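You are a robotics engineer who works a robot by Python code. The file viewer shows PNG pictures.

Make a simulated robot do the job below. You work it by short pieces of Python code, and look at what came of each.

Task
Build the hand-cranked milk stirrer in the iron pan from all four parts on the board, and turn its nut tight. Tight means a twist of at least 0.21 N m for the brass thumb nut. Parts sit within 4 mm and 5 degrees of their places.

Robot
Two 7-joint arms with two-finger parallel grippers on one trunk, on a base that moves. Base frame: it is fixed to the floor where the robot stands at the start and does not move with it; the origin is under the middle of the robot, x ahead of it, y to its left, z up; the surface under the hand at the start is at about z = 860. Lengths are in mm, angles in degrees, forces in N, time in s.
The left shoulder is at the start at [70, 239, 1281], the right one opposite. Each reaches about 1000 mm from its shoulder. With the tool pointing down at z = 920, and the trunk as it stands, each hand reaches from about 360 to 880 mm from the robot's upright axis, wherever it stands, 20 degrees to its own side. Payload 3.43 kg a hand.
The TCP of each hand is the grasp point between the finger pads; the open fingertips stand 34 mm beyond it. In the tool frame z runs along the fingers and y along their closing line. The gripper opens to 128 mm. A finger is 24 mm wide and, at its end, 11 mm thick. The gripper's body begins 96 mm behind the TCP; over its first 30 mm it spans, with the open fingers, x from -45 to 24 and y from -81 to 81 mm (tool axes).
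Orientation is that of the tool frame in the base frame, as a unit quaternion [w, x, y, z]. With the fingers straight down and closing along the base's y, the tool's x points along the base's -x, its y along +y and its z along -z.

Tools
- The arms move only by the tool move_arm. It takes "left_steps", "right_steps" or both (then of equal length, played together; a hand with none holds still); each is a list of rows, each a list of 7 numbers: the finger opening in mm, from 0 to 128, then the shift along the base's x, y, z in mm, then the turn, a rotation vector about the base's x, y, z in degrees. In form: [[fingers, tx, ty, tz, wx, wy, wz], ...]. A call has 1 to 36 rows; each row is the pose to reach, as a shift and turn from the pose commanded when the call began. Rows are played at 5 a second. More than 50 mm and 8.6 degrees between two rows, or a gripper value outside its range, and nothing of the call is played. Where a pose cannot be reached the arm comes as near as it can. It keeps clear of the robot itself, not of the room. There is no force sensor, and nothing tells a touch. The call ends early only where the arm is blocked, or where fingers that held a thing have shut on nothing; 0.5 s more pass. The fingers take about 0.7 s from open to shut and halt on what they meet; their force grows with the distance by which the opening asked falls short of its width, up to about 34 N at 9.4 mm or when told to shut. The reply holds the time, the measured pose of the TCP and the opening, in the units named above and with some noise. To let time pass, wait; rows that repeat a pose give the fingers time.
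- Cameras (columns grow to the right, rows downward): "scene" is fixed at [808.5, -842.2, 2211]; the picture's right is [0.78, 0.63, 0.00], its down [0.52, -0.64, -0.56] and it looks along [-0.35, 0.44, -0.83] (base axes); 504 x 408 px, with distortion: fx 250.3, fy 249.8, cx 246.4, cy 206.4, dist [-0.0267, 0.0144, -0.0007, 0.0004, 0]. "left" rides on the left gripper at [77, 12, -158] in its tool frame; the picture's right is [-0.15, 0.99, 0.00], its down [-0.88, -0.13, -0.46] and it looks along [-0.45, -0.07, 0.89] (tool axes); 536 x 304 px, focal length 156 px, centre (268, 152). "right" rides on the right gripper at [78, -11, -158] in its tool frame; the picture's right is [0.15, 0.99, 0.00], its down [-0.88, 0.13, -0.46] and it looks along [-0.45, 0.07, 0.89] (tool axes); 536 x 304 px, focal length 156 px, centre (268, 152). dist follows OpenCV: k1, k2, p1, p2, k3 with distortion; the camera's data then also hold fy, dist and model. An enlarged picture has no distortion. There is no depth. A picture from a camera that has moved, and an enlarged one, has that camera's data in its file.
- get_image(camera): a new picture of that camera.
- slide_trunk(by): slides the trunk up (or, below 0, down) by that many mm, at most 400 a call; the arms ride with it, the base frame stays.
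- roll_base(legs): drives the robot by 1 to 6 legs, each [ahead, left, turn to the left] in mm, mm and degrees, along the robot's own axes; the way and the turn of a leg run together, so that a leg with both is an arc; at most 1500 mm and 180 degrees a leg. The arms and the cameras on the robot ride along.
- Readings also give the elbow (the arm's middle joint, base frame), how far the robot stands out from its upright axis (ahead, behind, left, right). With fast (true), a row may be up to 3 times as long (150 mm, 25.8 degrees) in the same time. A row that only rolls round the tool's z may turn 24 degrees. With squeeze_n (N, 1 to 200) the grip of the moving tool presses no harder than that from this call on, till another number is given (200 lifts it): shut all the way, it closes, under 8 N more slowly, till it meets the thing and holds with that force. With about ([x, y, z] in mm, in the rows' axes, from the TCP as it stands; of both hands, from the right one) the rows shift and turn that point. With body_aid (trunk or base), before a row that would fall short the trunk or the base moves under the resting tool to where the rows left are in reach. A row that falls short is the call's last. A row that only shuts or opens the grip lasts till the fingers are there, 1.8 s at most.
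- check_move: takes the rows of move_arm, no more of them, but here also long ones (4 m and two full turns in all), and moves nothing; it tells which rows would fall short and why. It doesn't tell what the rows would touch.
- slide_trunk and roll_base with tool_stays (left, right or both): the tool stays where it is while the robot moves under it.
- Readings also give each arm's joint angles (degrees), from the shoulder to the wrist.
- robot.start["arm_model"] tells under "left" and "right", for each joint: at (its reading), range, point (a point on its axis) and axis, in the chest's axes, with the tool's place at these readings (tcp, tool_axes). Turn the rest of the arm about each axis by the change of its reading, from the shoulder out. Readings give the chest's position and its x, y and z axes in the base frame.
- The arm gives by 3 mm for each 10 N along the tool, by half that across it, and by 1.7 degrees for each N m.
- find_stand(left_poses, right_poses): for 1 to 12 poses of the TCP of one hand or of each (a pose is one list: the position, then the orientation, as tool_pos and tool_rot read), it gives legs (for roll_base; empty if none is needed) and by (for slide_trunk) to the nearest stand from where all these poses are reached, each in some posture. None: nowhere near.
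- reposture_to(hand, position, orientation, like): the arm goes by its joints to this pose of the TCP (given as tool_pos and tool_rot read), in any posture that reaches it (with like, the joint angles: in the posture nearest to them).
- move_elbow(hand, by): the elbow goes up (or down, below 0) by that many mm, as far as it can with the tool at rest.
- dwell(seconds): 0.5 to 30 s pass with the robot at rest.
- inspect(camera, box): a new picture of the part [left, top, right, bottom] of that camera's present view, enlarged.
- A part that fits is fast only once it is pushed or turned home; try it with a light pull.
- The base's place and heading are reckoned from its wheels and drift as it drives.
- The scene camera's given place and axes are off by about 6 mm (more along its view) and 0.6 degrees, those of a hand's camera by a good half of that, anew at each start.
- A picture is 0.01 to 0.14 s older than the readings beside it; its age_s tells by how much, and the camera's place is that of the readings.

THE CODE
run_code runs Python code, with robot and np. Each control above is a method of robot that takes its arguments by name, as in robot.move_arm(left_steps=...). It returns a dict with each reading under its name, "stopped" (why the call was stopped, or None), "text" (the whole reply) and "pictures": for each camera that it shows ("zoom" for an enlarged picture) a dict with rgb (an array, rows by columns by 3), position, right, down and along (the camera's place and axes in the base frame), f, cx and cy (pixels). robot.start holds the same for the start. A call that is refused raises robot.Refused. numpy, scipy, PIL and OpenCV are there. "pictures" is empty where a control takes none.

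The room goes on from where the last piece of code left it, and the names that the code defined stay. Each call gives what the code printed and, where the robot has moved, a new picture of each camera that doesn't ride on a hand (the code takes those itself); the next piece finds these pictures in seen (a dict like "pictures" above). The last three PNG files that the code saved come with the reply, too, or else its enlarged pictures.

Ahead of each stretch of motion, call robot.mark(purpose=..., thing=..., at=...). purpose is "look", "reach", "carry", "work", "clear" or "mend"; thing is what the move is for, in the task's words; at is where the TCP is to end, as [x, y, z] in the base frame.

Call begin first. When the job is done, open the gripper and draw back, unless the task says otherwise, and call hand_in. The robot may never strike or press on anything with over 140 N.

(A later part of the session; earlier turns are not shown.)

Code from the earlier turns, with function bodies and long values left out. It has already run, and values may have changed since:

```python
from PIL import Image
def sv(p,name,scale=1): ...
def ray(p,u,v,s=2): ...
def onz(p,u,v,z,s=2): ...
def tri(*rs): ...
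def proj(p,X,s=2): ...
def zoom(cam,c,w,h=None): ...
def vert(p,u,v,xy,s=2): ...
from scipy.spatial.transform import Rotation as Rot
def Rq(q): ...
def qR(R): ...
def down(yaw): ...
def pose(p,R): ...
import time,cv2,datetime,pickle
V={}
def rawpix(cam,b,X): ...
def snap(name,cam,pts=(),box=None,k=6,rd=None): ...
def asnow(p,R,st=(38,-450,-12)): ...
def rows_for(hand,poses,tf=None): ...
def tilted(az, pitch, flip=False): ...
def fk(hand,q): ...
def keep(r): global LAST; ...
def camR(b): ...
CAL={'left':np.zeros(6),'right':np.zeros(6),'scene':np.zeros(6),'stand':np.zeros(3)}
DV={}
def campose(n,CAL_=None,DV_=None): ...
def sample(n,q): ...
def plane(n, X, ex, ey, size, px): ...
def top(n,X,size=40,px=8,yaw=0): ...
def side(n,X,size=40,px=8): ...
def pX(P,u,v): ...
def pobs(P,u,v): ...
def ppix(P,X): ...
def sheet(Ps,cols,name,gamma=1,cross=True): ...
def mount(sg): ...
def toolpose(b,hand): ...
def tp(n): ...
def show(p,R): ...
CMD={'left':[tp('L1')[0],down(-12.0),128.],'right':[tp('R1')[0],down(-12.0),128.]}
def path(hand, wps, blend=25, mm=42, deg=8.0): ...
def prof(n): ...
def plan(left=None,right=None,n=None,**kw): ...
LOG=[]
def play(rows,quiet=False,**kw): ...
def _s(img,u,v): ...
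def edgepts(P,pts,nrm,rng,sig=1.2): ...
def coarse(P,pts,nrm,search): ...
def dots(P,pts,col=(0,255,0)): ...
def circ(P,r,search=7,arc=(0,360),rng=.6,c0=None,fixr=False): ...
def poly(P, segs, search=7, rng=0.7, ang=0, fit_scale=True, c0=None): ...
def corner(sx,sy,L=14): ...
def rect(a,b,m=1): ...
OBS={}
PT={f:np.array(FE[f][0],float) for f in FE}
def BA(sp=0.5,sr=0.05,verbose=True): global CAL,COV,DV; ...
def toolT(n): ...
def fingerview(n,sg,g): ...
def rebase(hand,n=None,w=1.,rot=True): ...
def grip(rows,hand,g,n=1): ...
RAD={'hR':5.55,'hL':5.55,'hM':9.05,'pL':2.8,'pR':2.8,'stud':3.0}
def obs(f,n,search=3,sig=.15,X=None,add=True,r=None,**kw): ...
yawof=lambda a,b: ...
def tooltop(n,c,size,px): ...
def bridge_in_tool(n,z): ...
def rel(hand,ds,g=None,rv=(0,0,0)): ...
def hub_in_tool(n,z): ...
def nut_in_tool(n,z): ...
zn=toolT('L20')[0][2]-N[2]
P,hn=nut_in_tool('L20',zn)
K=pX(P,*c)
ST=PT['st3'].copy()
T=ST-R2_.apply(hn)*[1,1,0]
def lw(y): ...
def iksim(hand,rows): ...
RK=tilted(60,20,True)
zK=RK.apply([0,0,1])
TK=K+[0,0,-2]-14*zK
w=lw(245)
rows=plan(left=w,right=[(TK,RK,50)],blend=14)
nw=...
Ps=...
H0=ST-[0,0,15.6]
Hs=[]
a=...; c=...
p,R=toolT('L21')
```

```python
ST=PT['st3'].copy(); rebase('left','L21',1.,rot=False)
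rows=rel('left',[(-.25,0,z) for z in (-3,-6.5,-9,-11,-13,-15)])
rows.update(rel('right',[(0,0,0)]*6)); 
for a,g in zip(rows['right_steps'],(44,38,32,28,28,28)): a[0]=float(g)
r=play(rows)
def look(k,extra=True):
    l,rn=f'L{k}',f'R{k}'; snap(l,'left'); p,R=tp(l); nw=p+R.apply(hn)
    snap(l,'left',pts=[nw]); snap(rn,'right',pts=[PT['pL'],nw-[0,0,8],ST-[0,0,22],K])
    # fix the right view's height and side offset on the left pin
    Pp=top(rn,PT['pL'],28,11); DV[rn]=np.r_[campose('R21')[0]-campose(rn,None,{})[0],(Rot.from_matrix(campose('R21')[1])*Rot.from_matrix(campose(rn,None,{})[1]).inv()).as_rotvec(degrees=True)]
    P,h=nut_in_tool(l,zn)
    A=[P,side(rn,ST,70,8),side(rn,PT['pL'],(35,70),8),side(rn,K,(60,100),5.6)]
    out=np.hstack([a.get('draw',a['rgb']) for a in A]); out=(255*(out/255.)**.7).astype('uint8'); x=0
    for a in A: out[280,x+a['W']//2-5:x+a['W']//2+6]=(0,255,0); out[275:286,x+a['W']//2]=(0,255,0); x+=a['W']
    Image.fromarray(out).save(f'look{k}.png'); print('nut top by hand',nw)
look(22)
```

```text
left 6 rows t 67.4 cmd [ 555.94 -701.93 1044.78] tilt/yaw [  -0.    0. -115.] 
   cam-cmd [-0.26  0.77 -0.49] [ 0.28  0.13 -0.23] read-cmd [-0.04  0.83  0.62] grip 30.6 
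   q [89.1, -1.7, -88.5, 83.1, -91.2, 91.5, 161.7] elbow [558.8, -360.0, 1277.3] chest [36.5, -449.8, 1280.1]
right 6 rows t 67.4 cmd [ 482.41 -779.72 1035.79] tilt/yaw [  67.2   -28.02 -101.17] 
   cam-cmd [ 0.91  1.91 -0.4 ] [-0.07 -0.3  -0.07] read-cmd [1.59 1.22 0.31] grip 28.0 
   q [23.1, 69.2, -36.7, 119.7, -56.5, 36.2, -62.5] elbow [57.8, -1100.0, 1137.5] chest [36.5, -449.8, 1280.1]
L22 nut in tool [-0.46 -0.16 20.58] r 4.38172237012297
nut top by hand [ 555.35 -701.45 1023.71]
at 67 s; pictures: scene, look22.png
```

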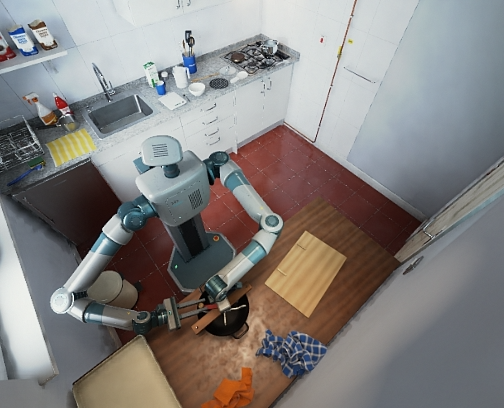

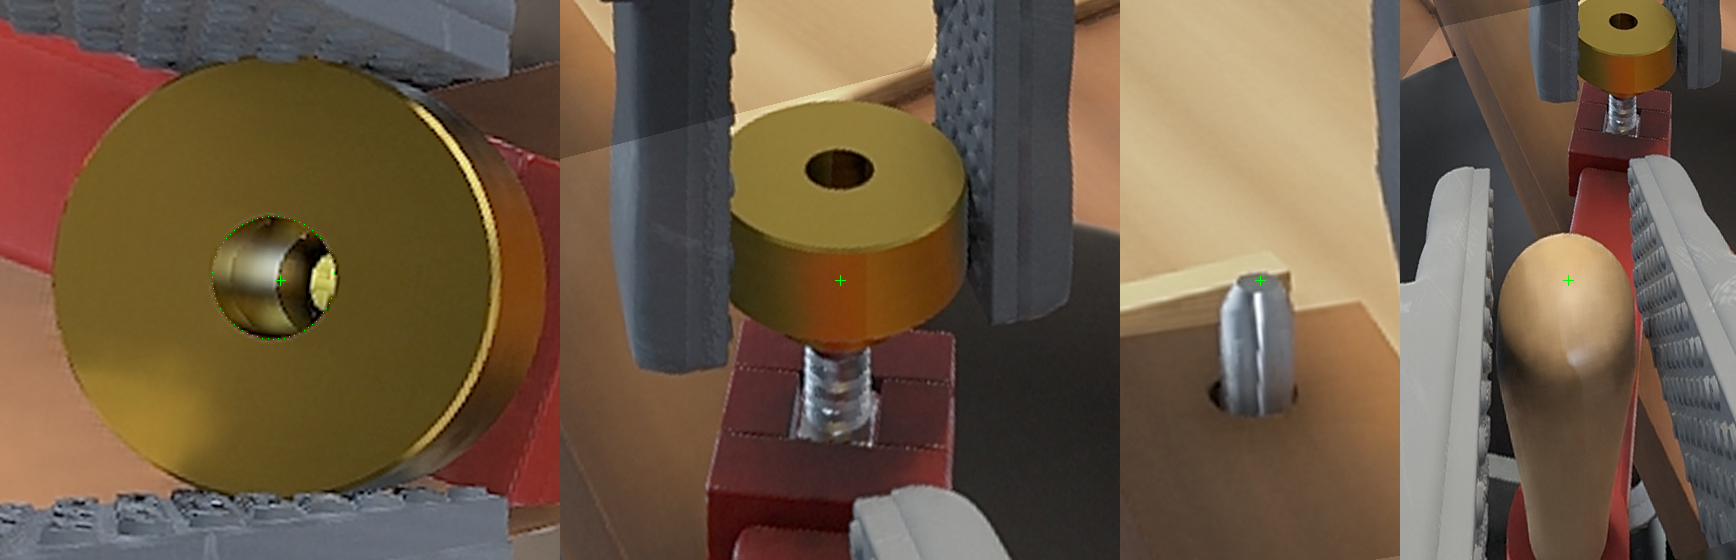

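```python
robot.mark(purpose='work',thing='brass thumb nut',at=[556,-702,1035])
r=play(rel('left',[(0,0,z) for z in (-1.5,-3,-3.5)]))
look(23)
def nutz(k):
    rn=f'R{k}'; p,R=tp(f'L{k}'); X=np.array([ST[0],ST[1],p[2]-zn]); P=top(rn,X,28,11); c,rr=circ(P,4.36,search=6); Y=pX(P,*c); o=P['p']; d=Y-o
    t=((ST[:2]-o[:2])@d[:2])/(d[:2]@d[:2]); Z=o+t*d; print('nut top over stud top',round(Z[2]-ST[2],2),'side',(Z-ST)[:2],'r',round(rr,2)); return Z[2]-ST[2]
nutz(22);nutz(23)
```

```text
left 3 rows t 68.2 cmd [ 555.94 -701.93 1041.28] tilt/yaw [  -0.    0. -115.] 
   cam-cmd [ 0.89  0.41 -0.26] [ 0.21  0.08 -0.14] read-cmd [ 1.26 -0.87  0.32] grip 30.6 
   q [88.8, -1.8, -88.7, 83.1, -91.4, 91.3, 161.7] elbow [557.3, -362.6, 1273.3] chest [36.5, -449.8, 1280.1]
L23 nut in tool [-0.47 -0.17 20.58] r 4.37221760249331
nut top by hand [ 556.52 -701.83 1020.44]
nut top over stud top 13.84 side [-0.05  0.04] r 4.36
nut top over stud top 10.11 side [ 0.04 -0.03] r 4.32
at 68 s; pictures: scene, look23.png
```

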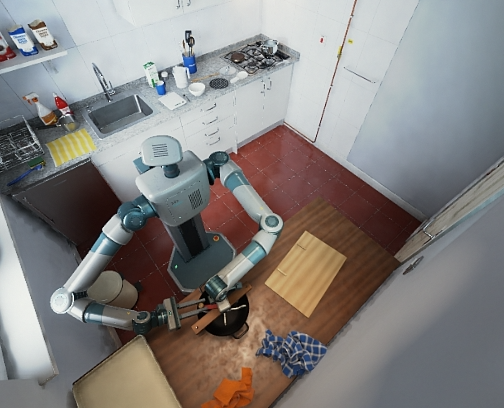

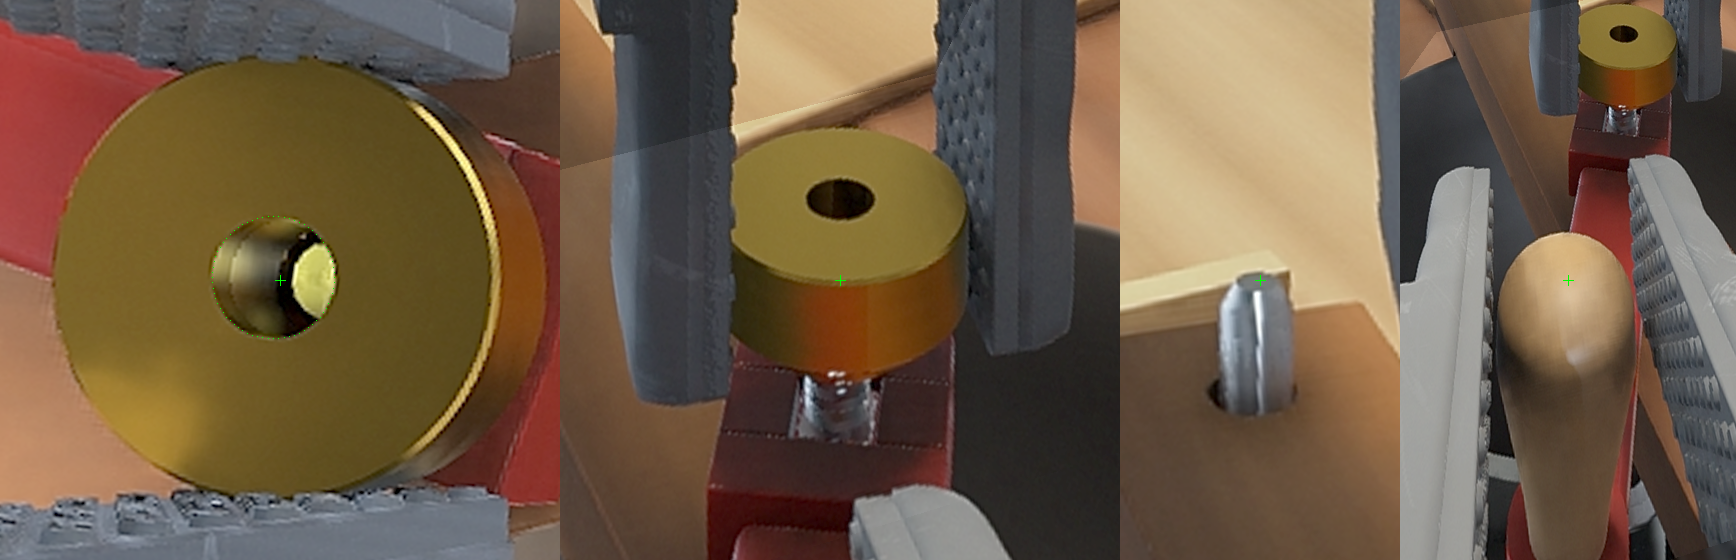

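```python
r=play(rel('left',[(0,0,z) for z in (-2,-4,-5)]))
look(24); nutz(24)
```

```text
left 3 rows t 68.8 cmd [ 555.94 -701.93 1036.28] tilt/yaw [  -0.    0. -115.] 
   cam-cmd [-1.04  0.07  1.91] [ 0.18  0.13 -0.04] read-cmd [-0.74  1.43  0.72] grip 30.6 
   q [88.5, -1.6, -88.9, 83.3, -91.7, 91.0, 161.7] elbow [561.7, -358.5, 1270.7] chest [36.3, -450.1, 1280.1]
L24 nut in tool [-0.49 -0.17 20.58] r 4.37406106595555
nut top by hand [ 554.57 -702.19 1017.61]
nut top over stud top 6.78 side [-0.23  0.18] r 4.3
at 69 s; pictures: scene, look24.png
```

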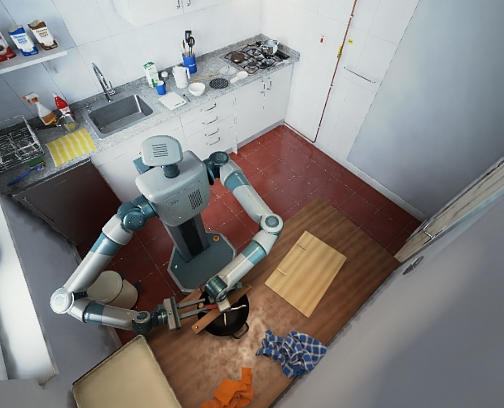

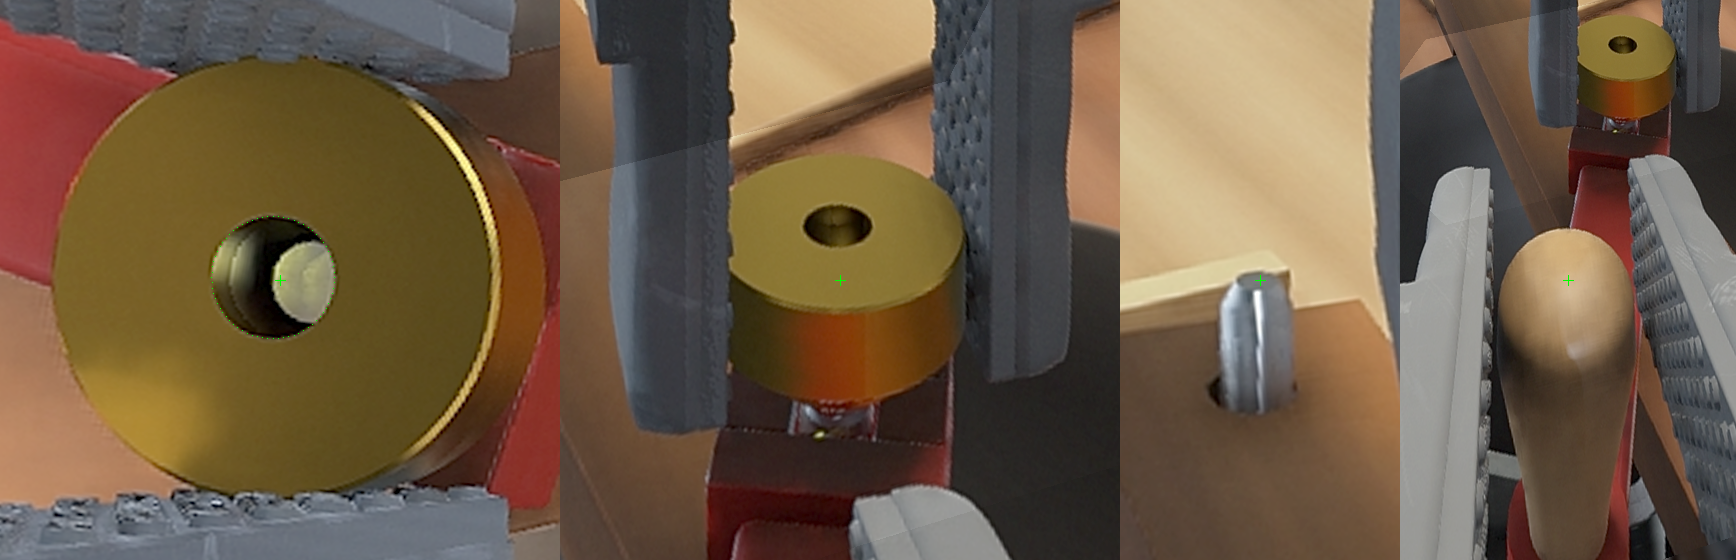

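```python
def roll_rows(total,dz,g,h=(0,0,0),step=20,d=(0,0)):
    n=1
    while prof(n)[-1]*step<abs(total): n+=1
    s=prof(n)/prof(n)[-1]; hw=CMD['left'][1].apply(h); out=[]
    for x in s:
        t=hw-Rot.from_euler('z',total*x,degrees=True).apply(hw)
        out.append([float(g),float(t[0]+d[0]*x),float(t[1]+d[1]*x),float(dz*x),0.,0.,float(total*x)])
    return out
r=play({'left_steps':roll_rows(-324,-1.3,0,h=(-.3,-.1,0))})
look(25); nutz(25)
```

```text
left 19 rows t 73.1 cmd [ 555.76 -701.85 1034.98] tilt/yaw [ -0.   0. -79.] 
   cam-cmd [0.25 0.29 1.72] [ 0.08 -0.07  0.19] read-cmd [-0.26  1.65  0.22] grip 30.6 
   q [89.8, -1.7, -90.7, 83.2, -90.4, 89.3, -161.9] elbow [559.9, -362.2, 1280.2] chest [36.5, -449.6, 1280.1]
L25 nut in tool [-0.46 -0.14 20.58] r 4.371082522205577
nut top by hand [ 556.04 -702.   1016.12]
nut top over stud top 5.12 side [-0.13  0.1 ] r 4.31
at 73 s; pictures: scene, look25.png
```

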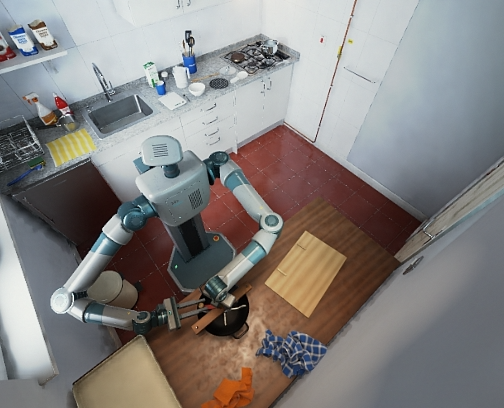

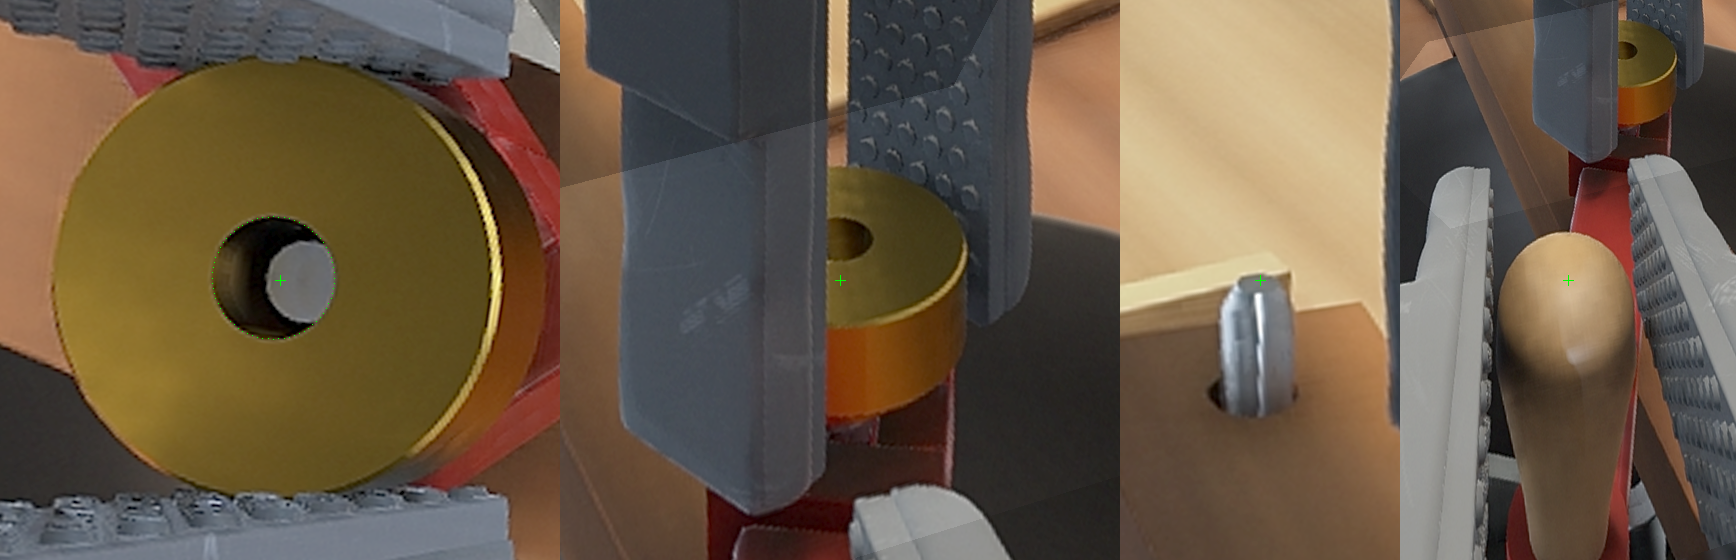

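```python
def rewind(total,dz,sq):
    w=[[38.,0,0,dz,0,0,0],[44.,0,0,dz,0,0,0]]
    for a in roll_rows(total,0,44,step=23): a[3]=dz; w.append(a)
    w[-1][0]=40.
    return play(grip({'left_steps':w},'left',0),squeeze_n=sq)
r=rewind(324,1.8,20)
look(26); nutz(26)
if not r['stopped'] and 29<r['left_grip_width']<33:
    r=play({'left_steps':roll_rows(-324,-1.35,0)})
    look(27); nutz(27)
```

```text
left 20 rows t 78.0 cmd [ 555.76 -701.85 1036.78] tilt/yaw [  -0.    0. -115.] 
   cam-cmd [0.14 0.51 0.5 ] [0.12 0.29 0.09] read-cmd [-1.36  1.35 -0.38] grip 30.9 
   q [89.4, -1.6, -90.1, 83.2, -90.5, 89.7, 161.8] elbow [557.7, -361.3, 1275.5] chest [36.5, -449.7, 1280.1]
L26 nut in tool [-0.1  -0.21 20.58] r 4.3528539973148215
nut top by hand [ 555.52 -701.68 1016.71]
nut top over stud top 5.09 side [-0.61  0.49] r 4.29
left 19 rows t 82.3 cmd [ 555.76 -701.85 1035.43] tilt/yaw [ -0.   0. -79.] 
   cam-cmd [ 1.34 -0.54  0.21] [-0.04  0.22 -0.11] read-cmd [-0.16  0.45  0.47] grip 30.9 
   q [89.8, -1.6, -90.9, 83.1, -90.0, 88.9, -162.4] elbow [560.8, -356.3, 1280.4] chest [36.2, -449.8, 1280.1]
L27 nut in tool [-0.07 -0.15 20.58] r 4.343115094223686
nut top by hand [ 557.03 -702.88 1015.06]
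nut top over stud top 4.2 side [ 0.08 -0.07] r 4.25
at 82 s; pictures: scene, look26.png, look27.png
```

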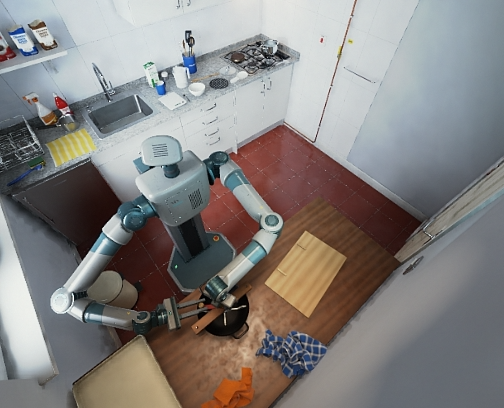

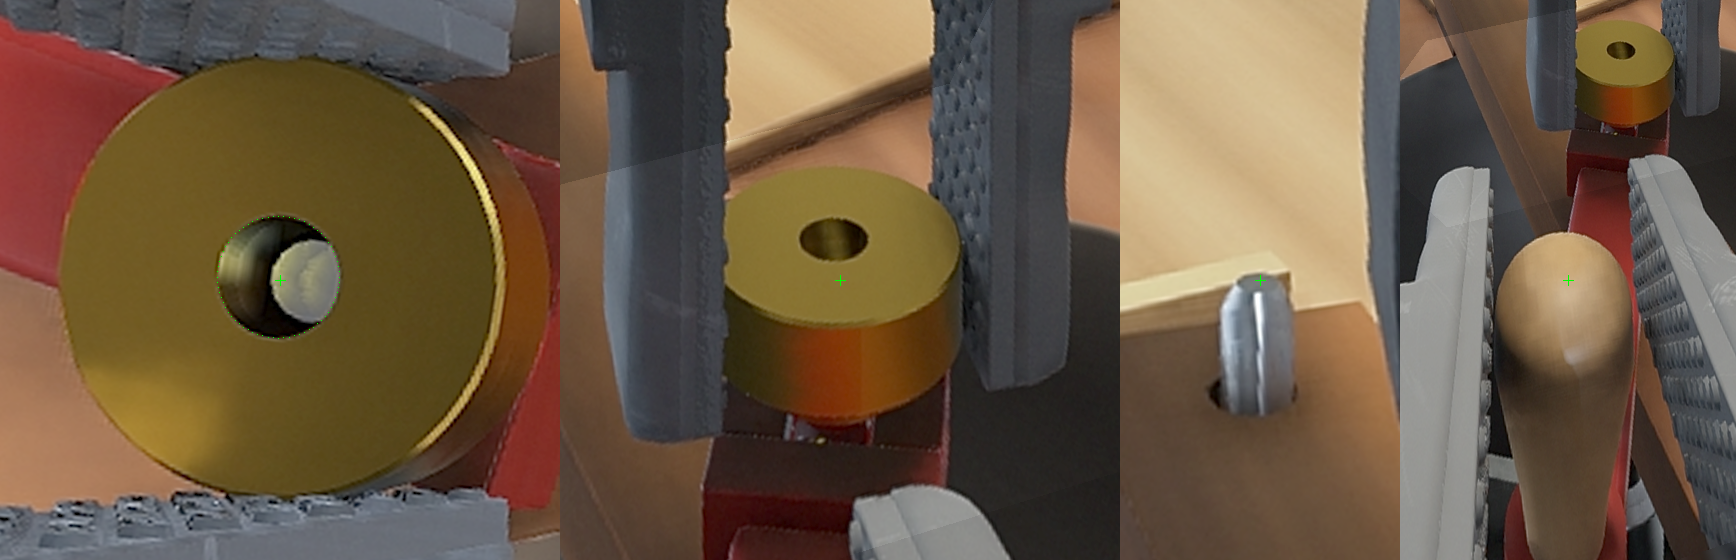

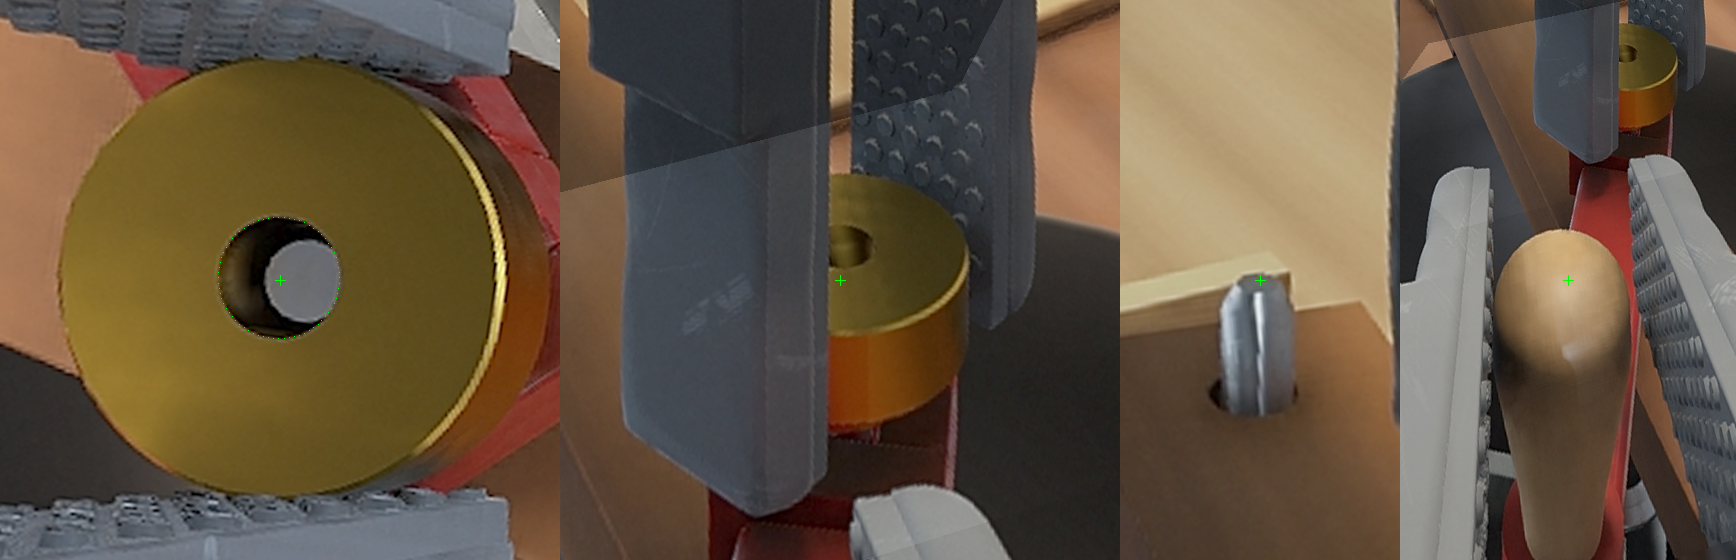

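```python
def depth(k):
    n=f'L{k}'; p,R=toolT(n); P=tooltop(n,[0,0,zn],16,30); c,rr=circ(P,4.36,search=1.5,rng=.3)
    c2,r2=circ(P,2.92,search=.9,rng=.25,c0=c+[45,6],arc=(70,290),fixr=True); cam=R.inv().apply(P['p']-p); dx=(c2-c)[0]/30
    d=dx*(zn-cam[2])/(cam[0]-dx); print(k,'stud below nut top',round(d,2),'dy',round((c2-c)[1]/30,2)); return P
r=rewind(324,0.2,20)
look(28); nutz(28)
if not r['stopped'] and 29<r['left_grip_width']<33:
    r=play({'left_steps':roll_rows(-324,-1.15,0)})
    look(29); nutz(29)
    sheet([depth(k) for k in range(25,30)],5,'d.png')
```

```text
left 20 rows t 87.3 cmd [ 555.76 -701.85 1035.63] tilt/yaw [  -0.    0. -115.] 
   cam-cmd [ 0.85 -0.54  0.93] [0.08 0.33 0.02] read-cmd [-0.66  0.05  0.37] grip 31.4 
   q [90.1, -1.7, -90.2, 83.0, -89.7, 89.8, 161.6] elbow [559.4, -362.6, 1276.6] chest [37.0, -450.9, 1275.4]
L28 nut in tool [ 0.36 -0.22 20.58] r 4.346268552538858
nut top by hand [ 556.21 -702.75 1015.98]
nut top over stud top 4.34 side [-0.38  0.31] r 4.31
left 19 rows t 91.6 cmd [ 555.76 -701.85 1034.48] tilt/yaw [ -0.   0. -79.] 
   cam-cmd [0.37 0.15 0.22] [-0.23  0.2   0.23] read-cmd [1.04 0.75 1.12] grip 31.4 
   q [90.1, -1.5, -90.3, 83.3, -89.9, 89.4, -162.1] elbow [561.1, -358.9, 1275.0] chest [36.9, -450.9, 1275.4]
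L29 nut in tool [ 0.33 -0.15 20.58] r 4.334603372753354
nut top by hand [ 556.07 -702.26 1014.13]
nut top over stud top 3.11 side [-0.15  0.12] r 4.2
25 stud below nut top 5.89 dy 0.27
26 stud below nut top 5.92 dy 0.29
27 stud below nut top 4.72 dy 0.24
28 stud below nut top 4.71 dy 0.27
29 stud below nut top 3.59 dy 0.18
at 92 s; pictures: scene, look28.png, look29.png
```

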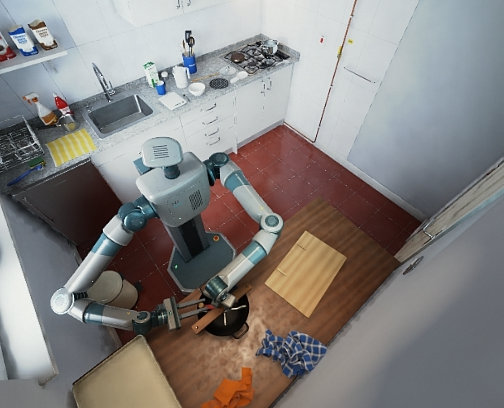

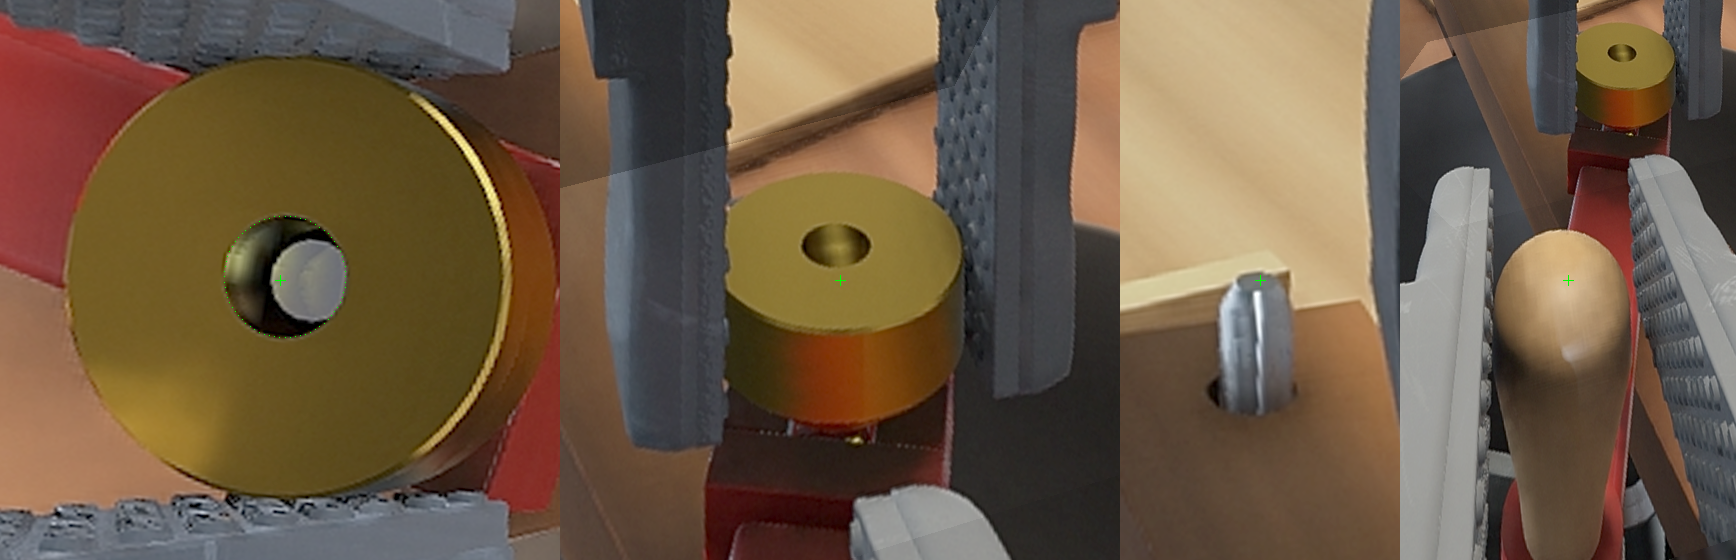

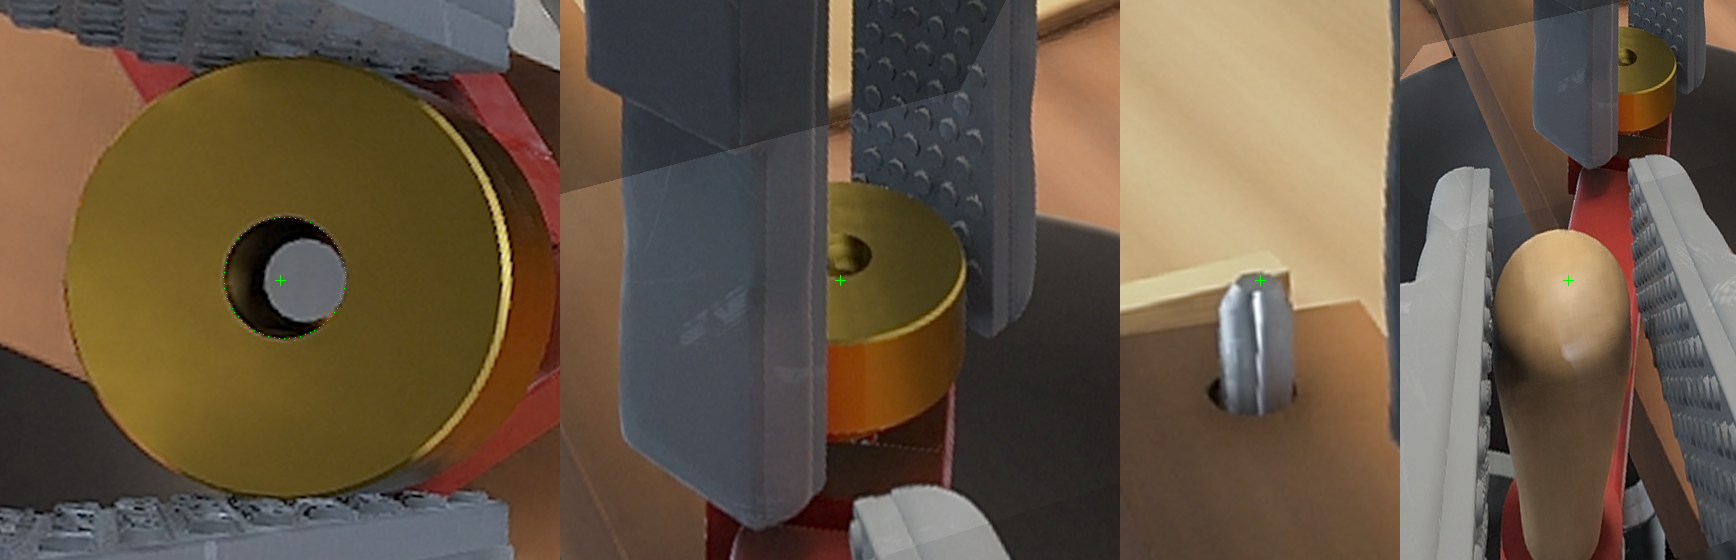

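```python
r=rewind(324,0.2,20)
look(30); nutz(30)
if not r['stopped'] and 29<r['left_grip_width']<33:
    r=play({'left_steps':roll_rows(-180,-.65,0,step=16)})
    look(31); nutz(31)
    sheet([depth(k) for k in range(29,32)],5,'dd.png')
```

```text
left 20 rows t 96.5 cmd [ 555.76 -701.85 1034.68] tilt/yaw [  -0.    0. -115.] 
   cam-cmd [0.3  1.27 0.51] [0.25 0.36 0.22] read-cmd [ 0.54  0.75 -0.88] grip 31.8 
   q [90.6, -1.7, -91.0, 82.9, -89.1, 89.1, 161.7] elbow [558.0, -359.8, 1279.7] chest [36.9, -450.7, 1275.4]
L30 nut in tool [-0.78 -0.16 20.58] r 4.353230271950069
nut top by hand [ 555.66 -700.88 1014.61]
nut top over stud top 3.16 side [-0.18  0.14] r 4.29
left 14 rows t 99.9 cmd [ 555.76 -701.85 1034.03] tilt/yaw [-0.  0. 65.] 
   cam-cmd [-0.77  0.49  0.16] [-0.1  -0.26  0.02] read-cmd [-2.36  0.05 -1.33] grip 31.8 
   q [90.3, -1.5, -90.8, 83.7, -90.0, 89.0, -17.8] elbow [561.6, -361.6, 1275.8] chest [36.6, -451.1, 1275.4]
L31 nut in tool [-0.78 -0.17 20.58] r 4.350620553109185
nut top by hand [ 555.36 -701.   1013.61]
nut top over stud top 2.48 side [-0.6   0.49] r 4.3
29 stud below nut top 3.59 dy 0.18
30 stud below nut top 3.58 dy 0.2
31 stud below nut top 2.94 dy 0.15
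at 100 s; pictures: scene, look30.png, look31.png
```

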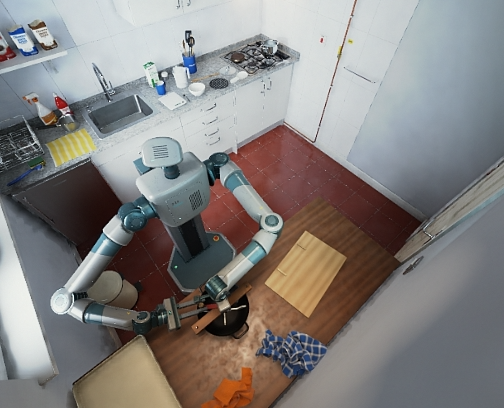

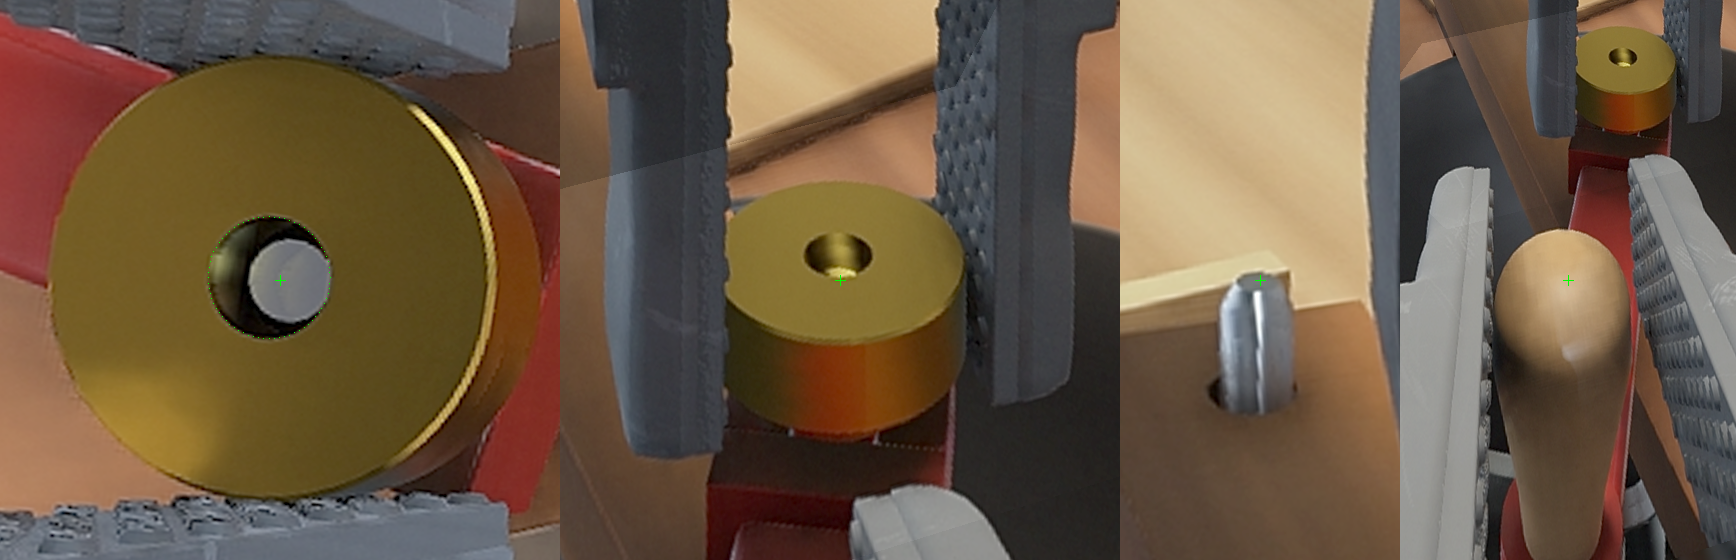

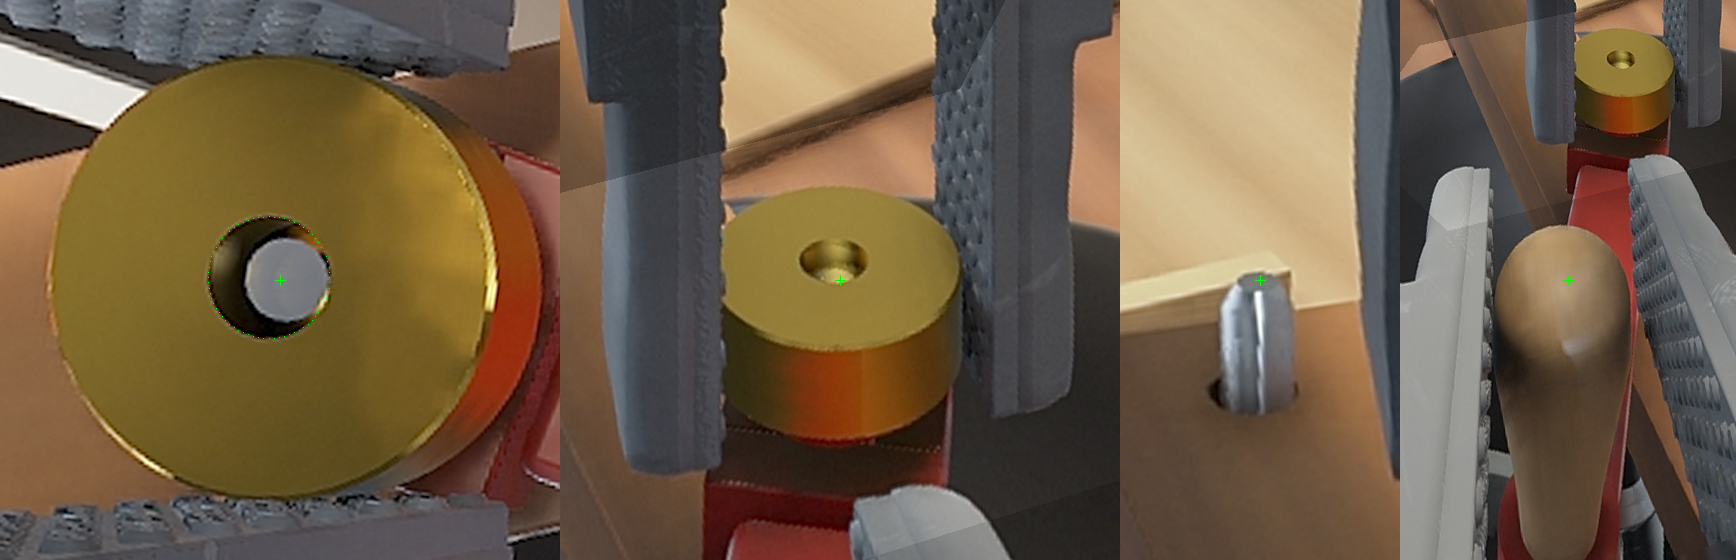

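```python
r=play({'left_steps':roll_rows(-144,-.45,0,step=14)})
look(32); nutz(32); depth(32)
for k in range(22,33):
    P=top(f'R{k}',PT['pL'],28,11); S_=side(f'R{k}',PT['pL']-[0,0,8],(24,26),10)['rgb'].astype('f4').mean(2)
    if k==22: S0_=S_
    print(k,np.array(cv2.phaseCorrelate(S0_.copy(),S_.copy(),cv2.createHanningWindow(S_.shape[::-1],cv2.CV_32F))[0])/10)
```

```text
left 13 rows t 103.0 cmd [ 555.76 -701.85 1033.58] tilt/yaw [ -0.   0. -79.] 
   cam-cmd [0.77 1.62 0.09] [0.16 0.24 0.32] read-cmd [-0.26  0.65 -0.18] grip 31.8 
   q [90.1, -1.6, -90.6, 83.0, -89.7, 89.5, -162.1] elbow [560.5, -362.1, 1274.0] chest [37.0, -450.7, 1275.4]
L32 nut in tool [-0.75 -0.16 20.58] r 4.355919424489833
nut top by hand [ 556.46 -700.65 1013.09]
nut top over stud top 2.07 side [ 0.28 -0.23] r 4.12
32 stud below nut top 2.36 dy 0.12
22 [0. 0.]
23 [-0.06 -0.19]
24 [-0.08 -0.15]
25 [0.08 0.09]
26 [ 0.01 -0.  ]
27 [0.   0.01]
28 [-0.04 -0.16]
29 [-0.15 -0.12]
30 [-0.05 -0.18]
31 [ 0.04 -0.56]
32 [-0.04 -0.16]
at 103 s; pictures: scene, look32.png
```

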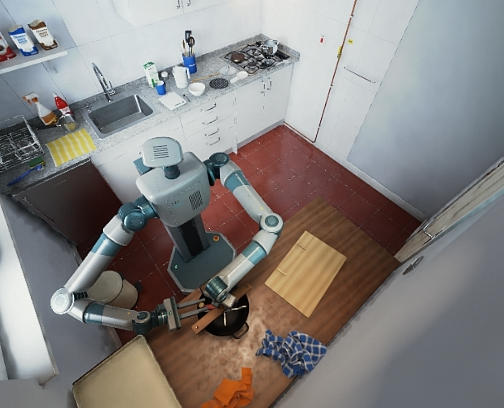

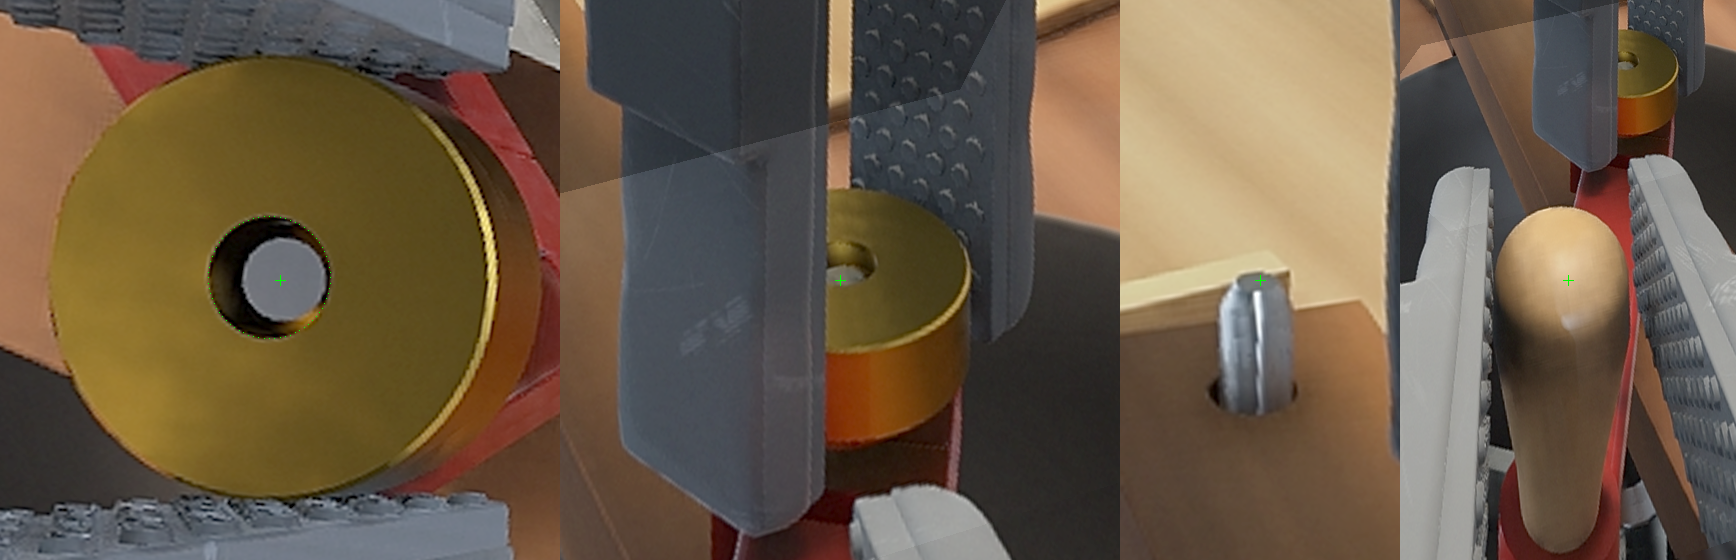

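```python
r=rewind(204,0.4,22)
look(33); depth(33)
if not r['stopped'] and 29<r['left_grip_width']<33:
    r=play({'left_steps':roll_rows(-60,-.15,0,step=8)})
    look(34); nutz(34); depth(34)
```

```text
left 14 rows t 107.5 cmd [ 555.76 -701.85 1033.98] tilt/yaw [ -0.   0. 125.] 
   cam-cmd [0.18 0.64 0.61] [0.18 0.11 0.36] read-cmd [-0.56  1.05 -0.18] grip 31.4 
   q [90.4, -1.6, -90.8, 83.3, -89.7, 89.2, 42.2] elbow [561.1, -358.1, 1278.7] chest [36.8, -450.9, 1275.4]
L33 nut in tool [ 0.73 -0.1  20.58] r 4.318631454811029
nut top by hand [ 555.7  -700.7  1014.01]
33 stud below nut top 2.37 dy 0.11
left 10 rows t 109.9 cmd [ 555.76 -701.85 1033.83] tilt/yaw [-0.  0. 65.] 
   cam-cmd [0.46 0.61 0.3 ] [ 0.12 -0.12  0.17] read-cmd [-0.36  1.15 -0.13] grip 31.4 
   q [90.3, -1.6, -90.8, 83.3, -89.9, 89.2, -17.9] elbow [559.2, -359.8, 1278.1] chest [36.9, -450.5, 1275.4]
L34 nut in tool [ 0.75 -0.1  20.58] r 4.337001650550222
nut top by hand [ 556.55 -700.8  1013.55]
nut top over stud top 1.73 side [ 0.27 -0.22] r 4.28
34 stud below nut top 2.12 dy 0.1
at 110 s; pictures: scene, look33.png, look34.png
```

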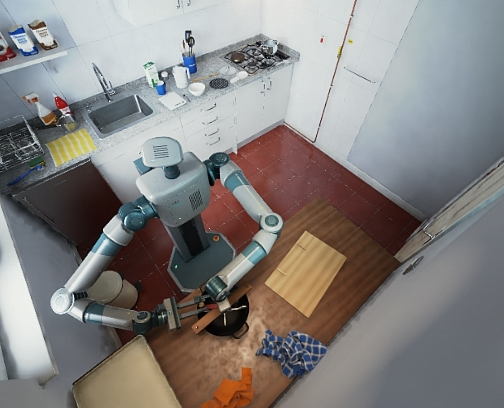

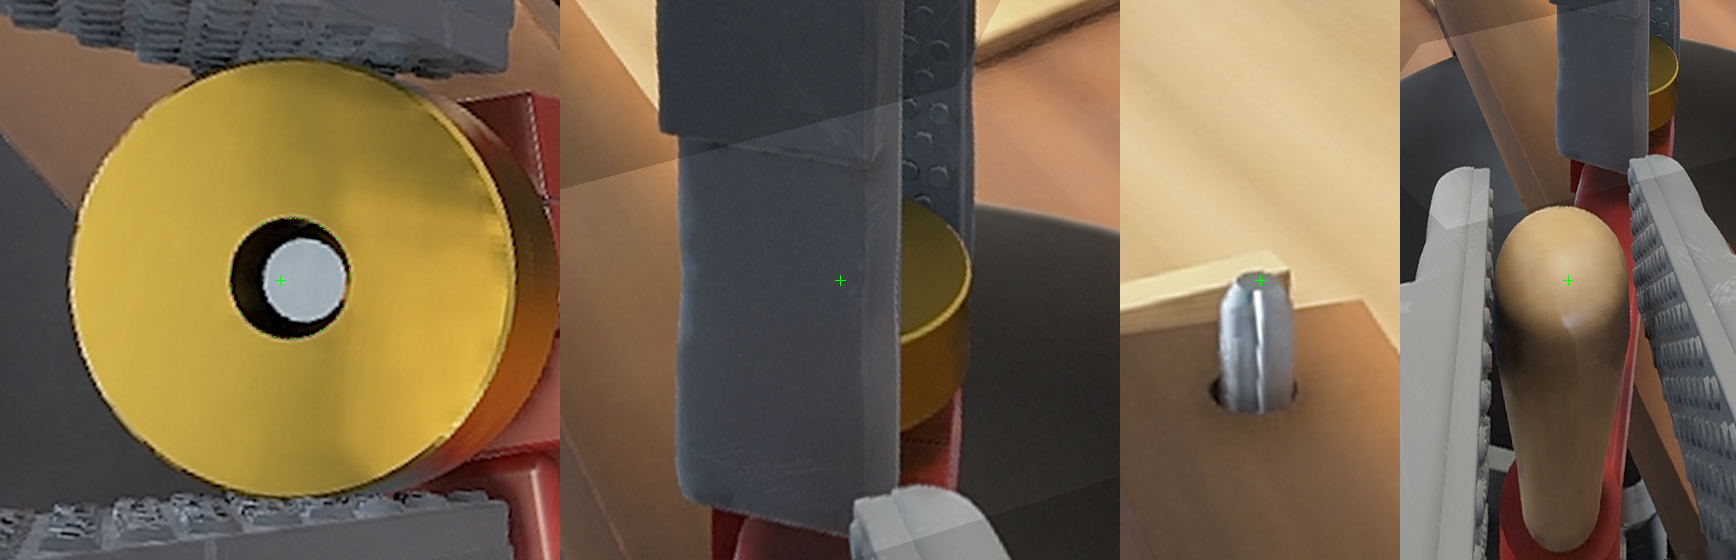

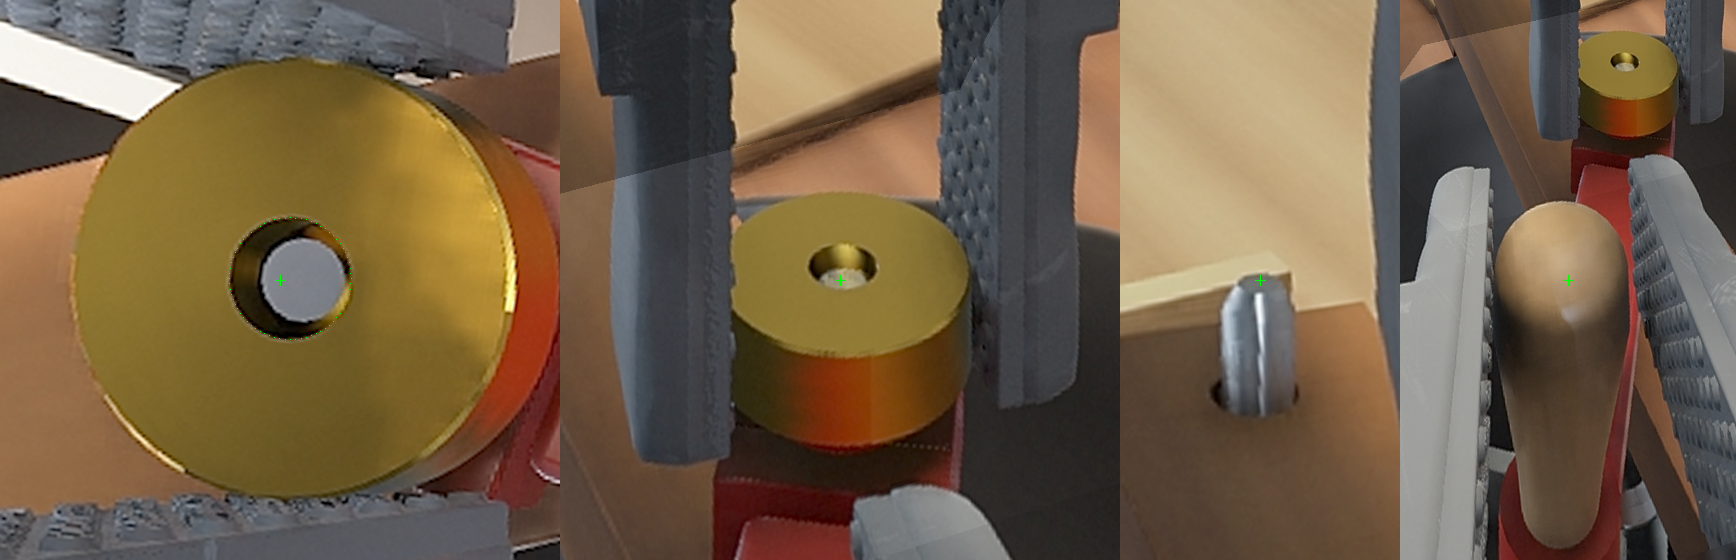

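```python
r=play({'left_steps':roll_rows(-55,-.1,0,step=8)})
look(35); depth(35)
```

```text
left 9 rows t 112.1 cmd [ 555.76 -701.85 1033.73] tilt/yaw [-0.  0. 10.] 
   cam-cmd [1.78 1.17 1.58] [-0.17 -0.01  0.29] read-cmd [-0.36  1.05 -0.23] grip 31.4 
   q [90.2, -1.4, -90.6, 83.4, -89.9, 89.1, -72.9] elbow [560.9, -356.5, 1277.1] chest [36.8, -450.8, 1275.4]
L35 nut in tool [ 0.79 -0.1  20.58] r 4.302212996515412
nut top by hand [ 558.03 -700.74 1014.73]
35 stud below nut top 1.71 dy 0.09
at 112 s; pictures: scene, look35.png
```

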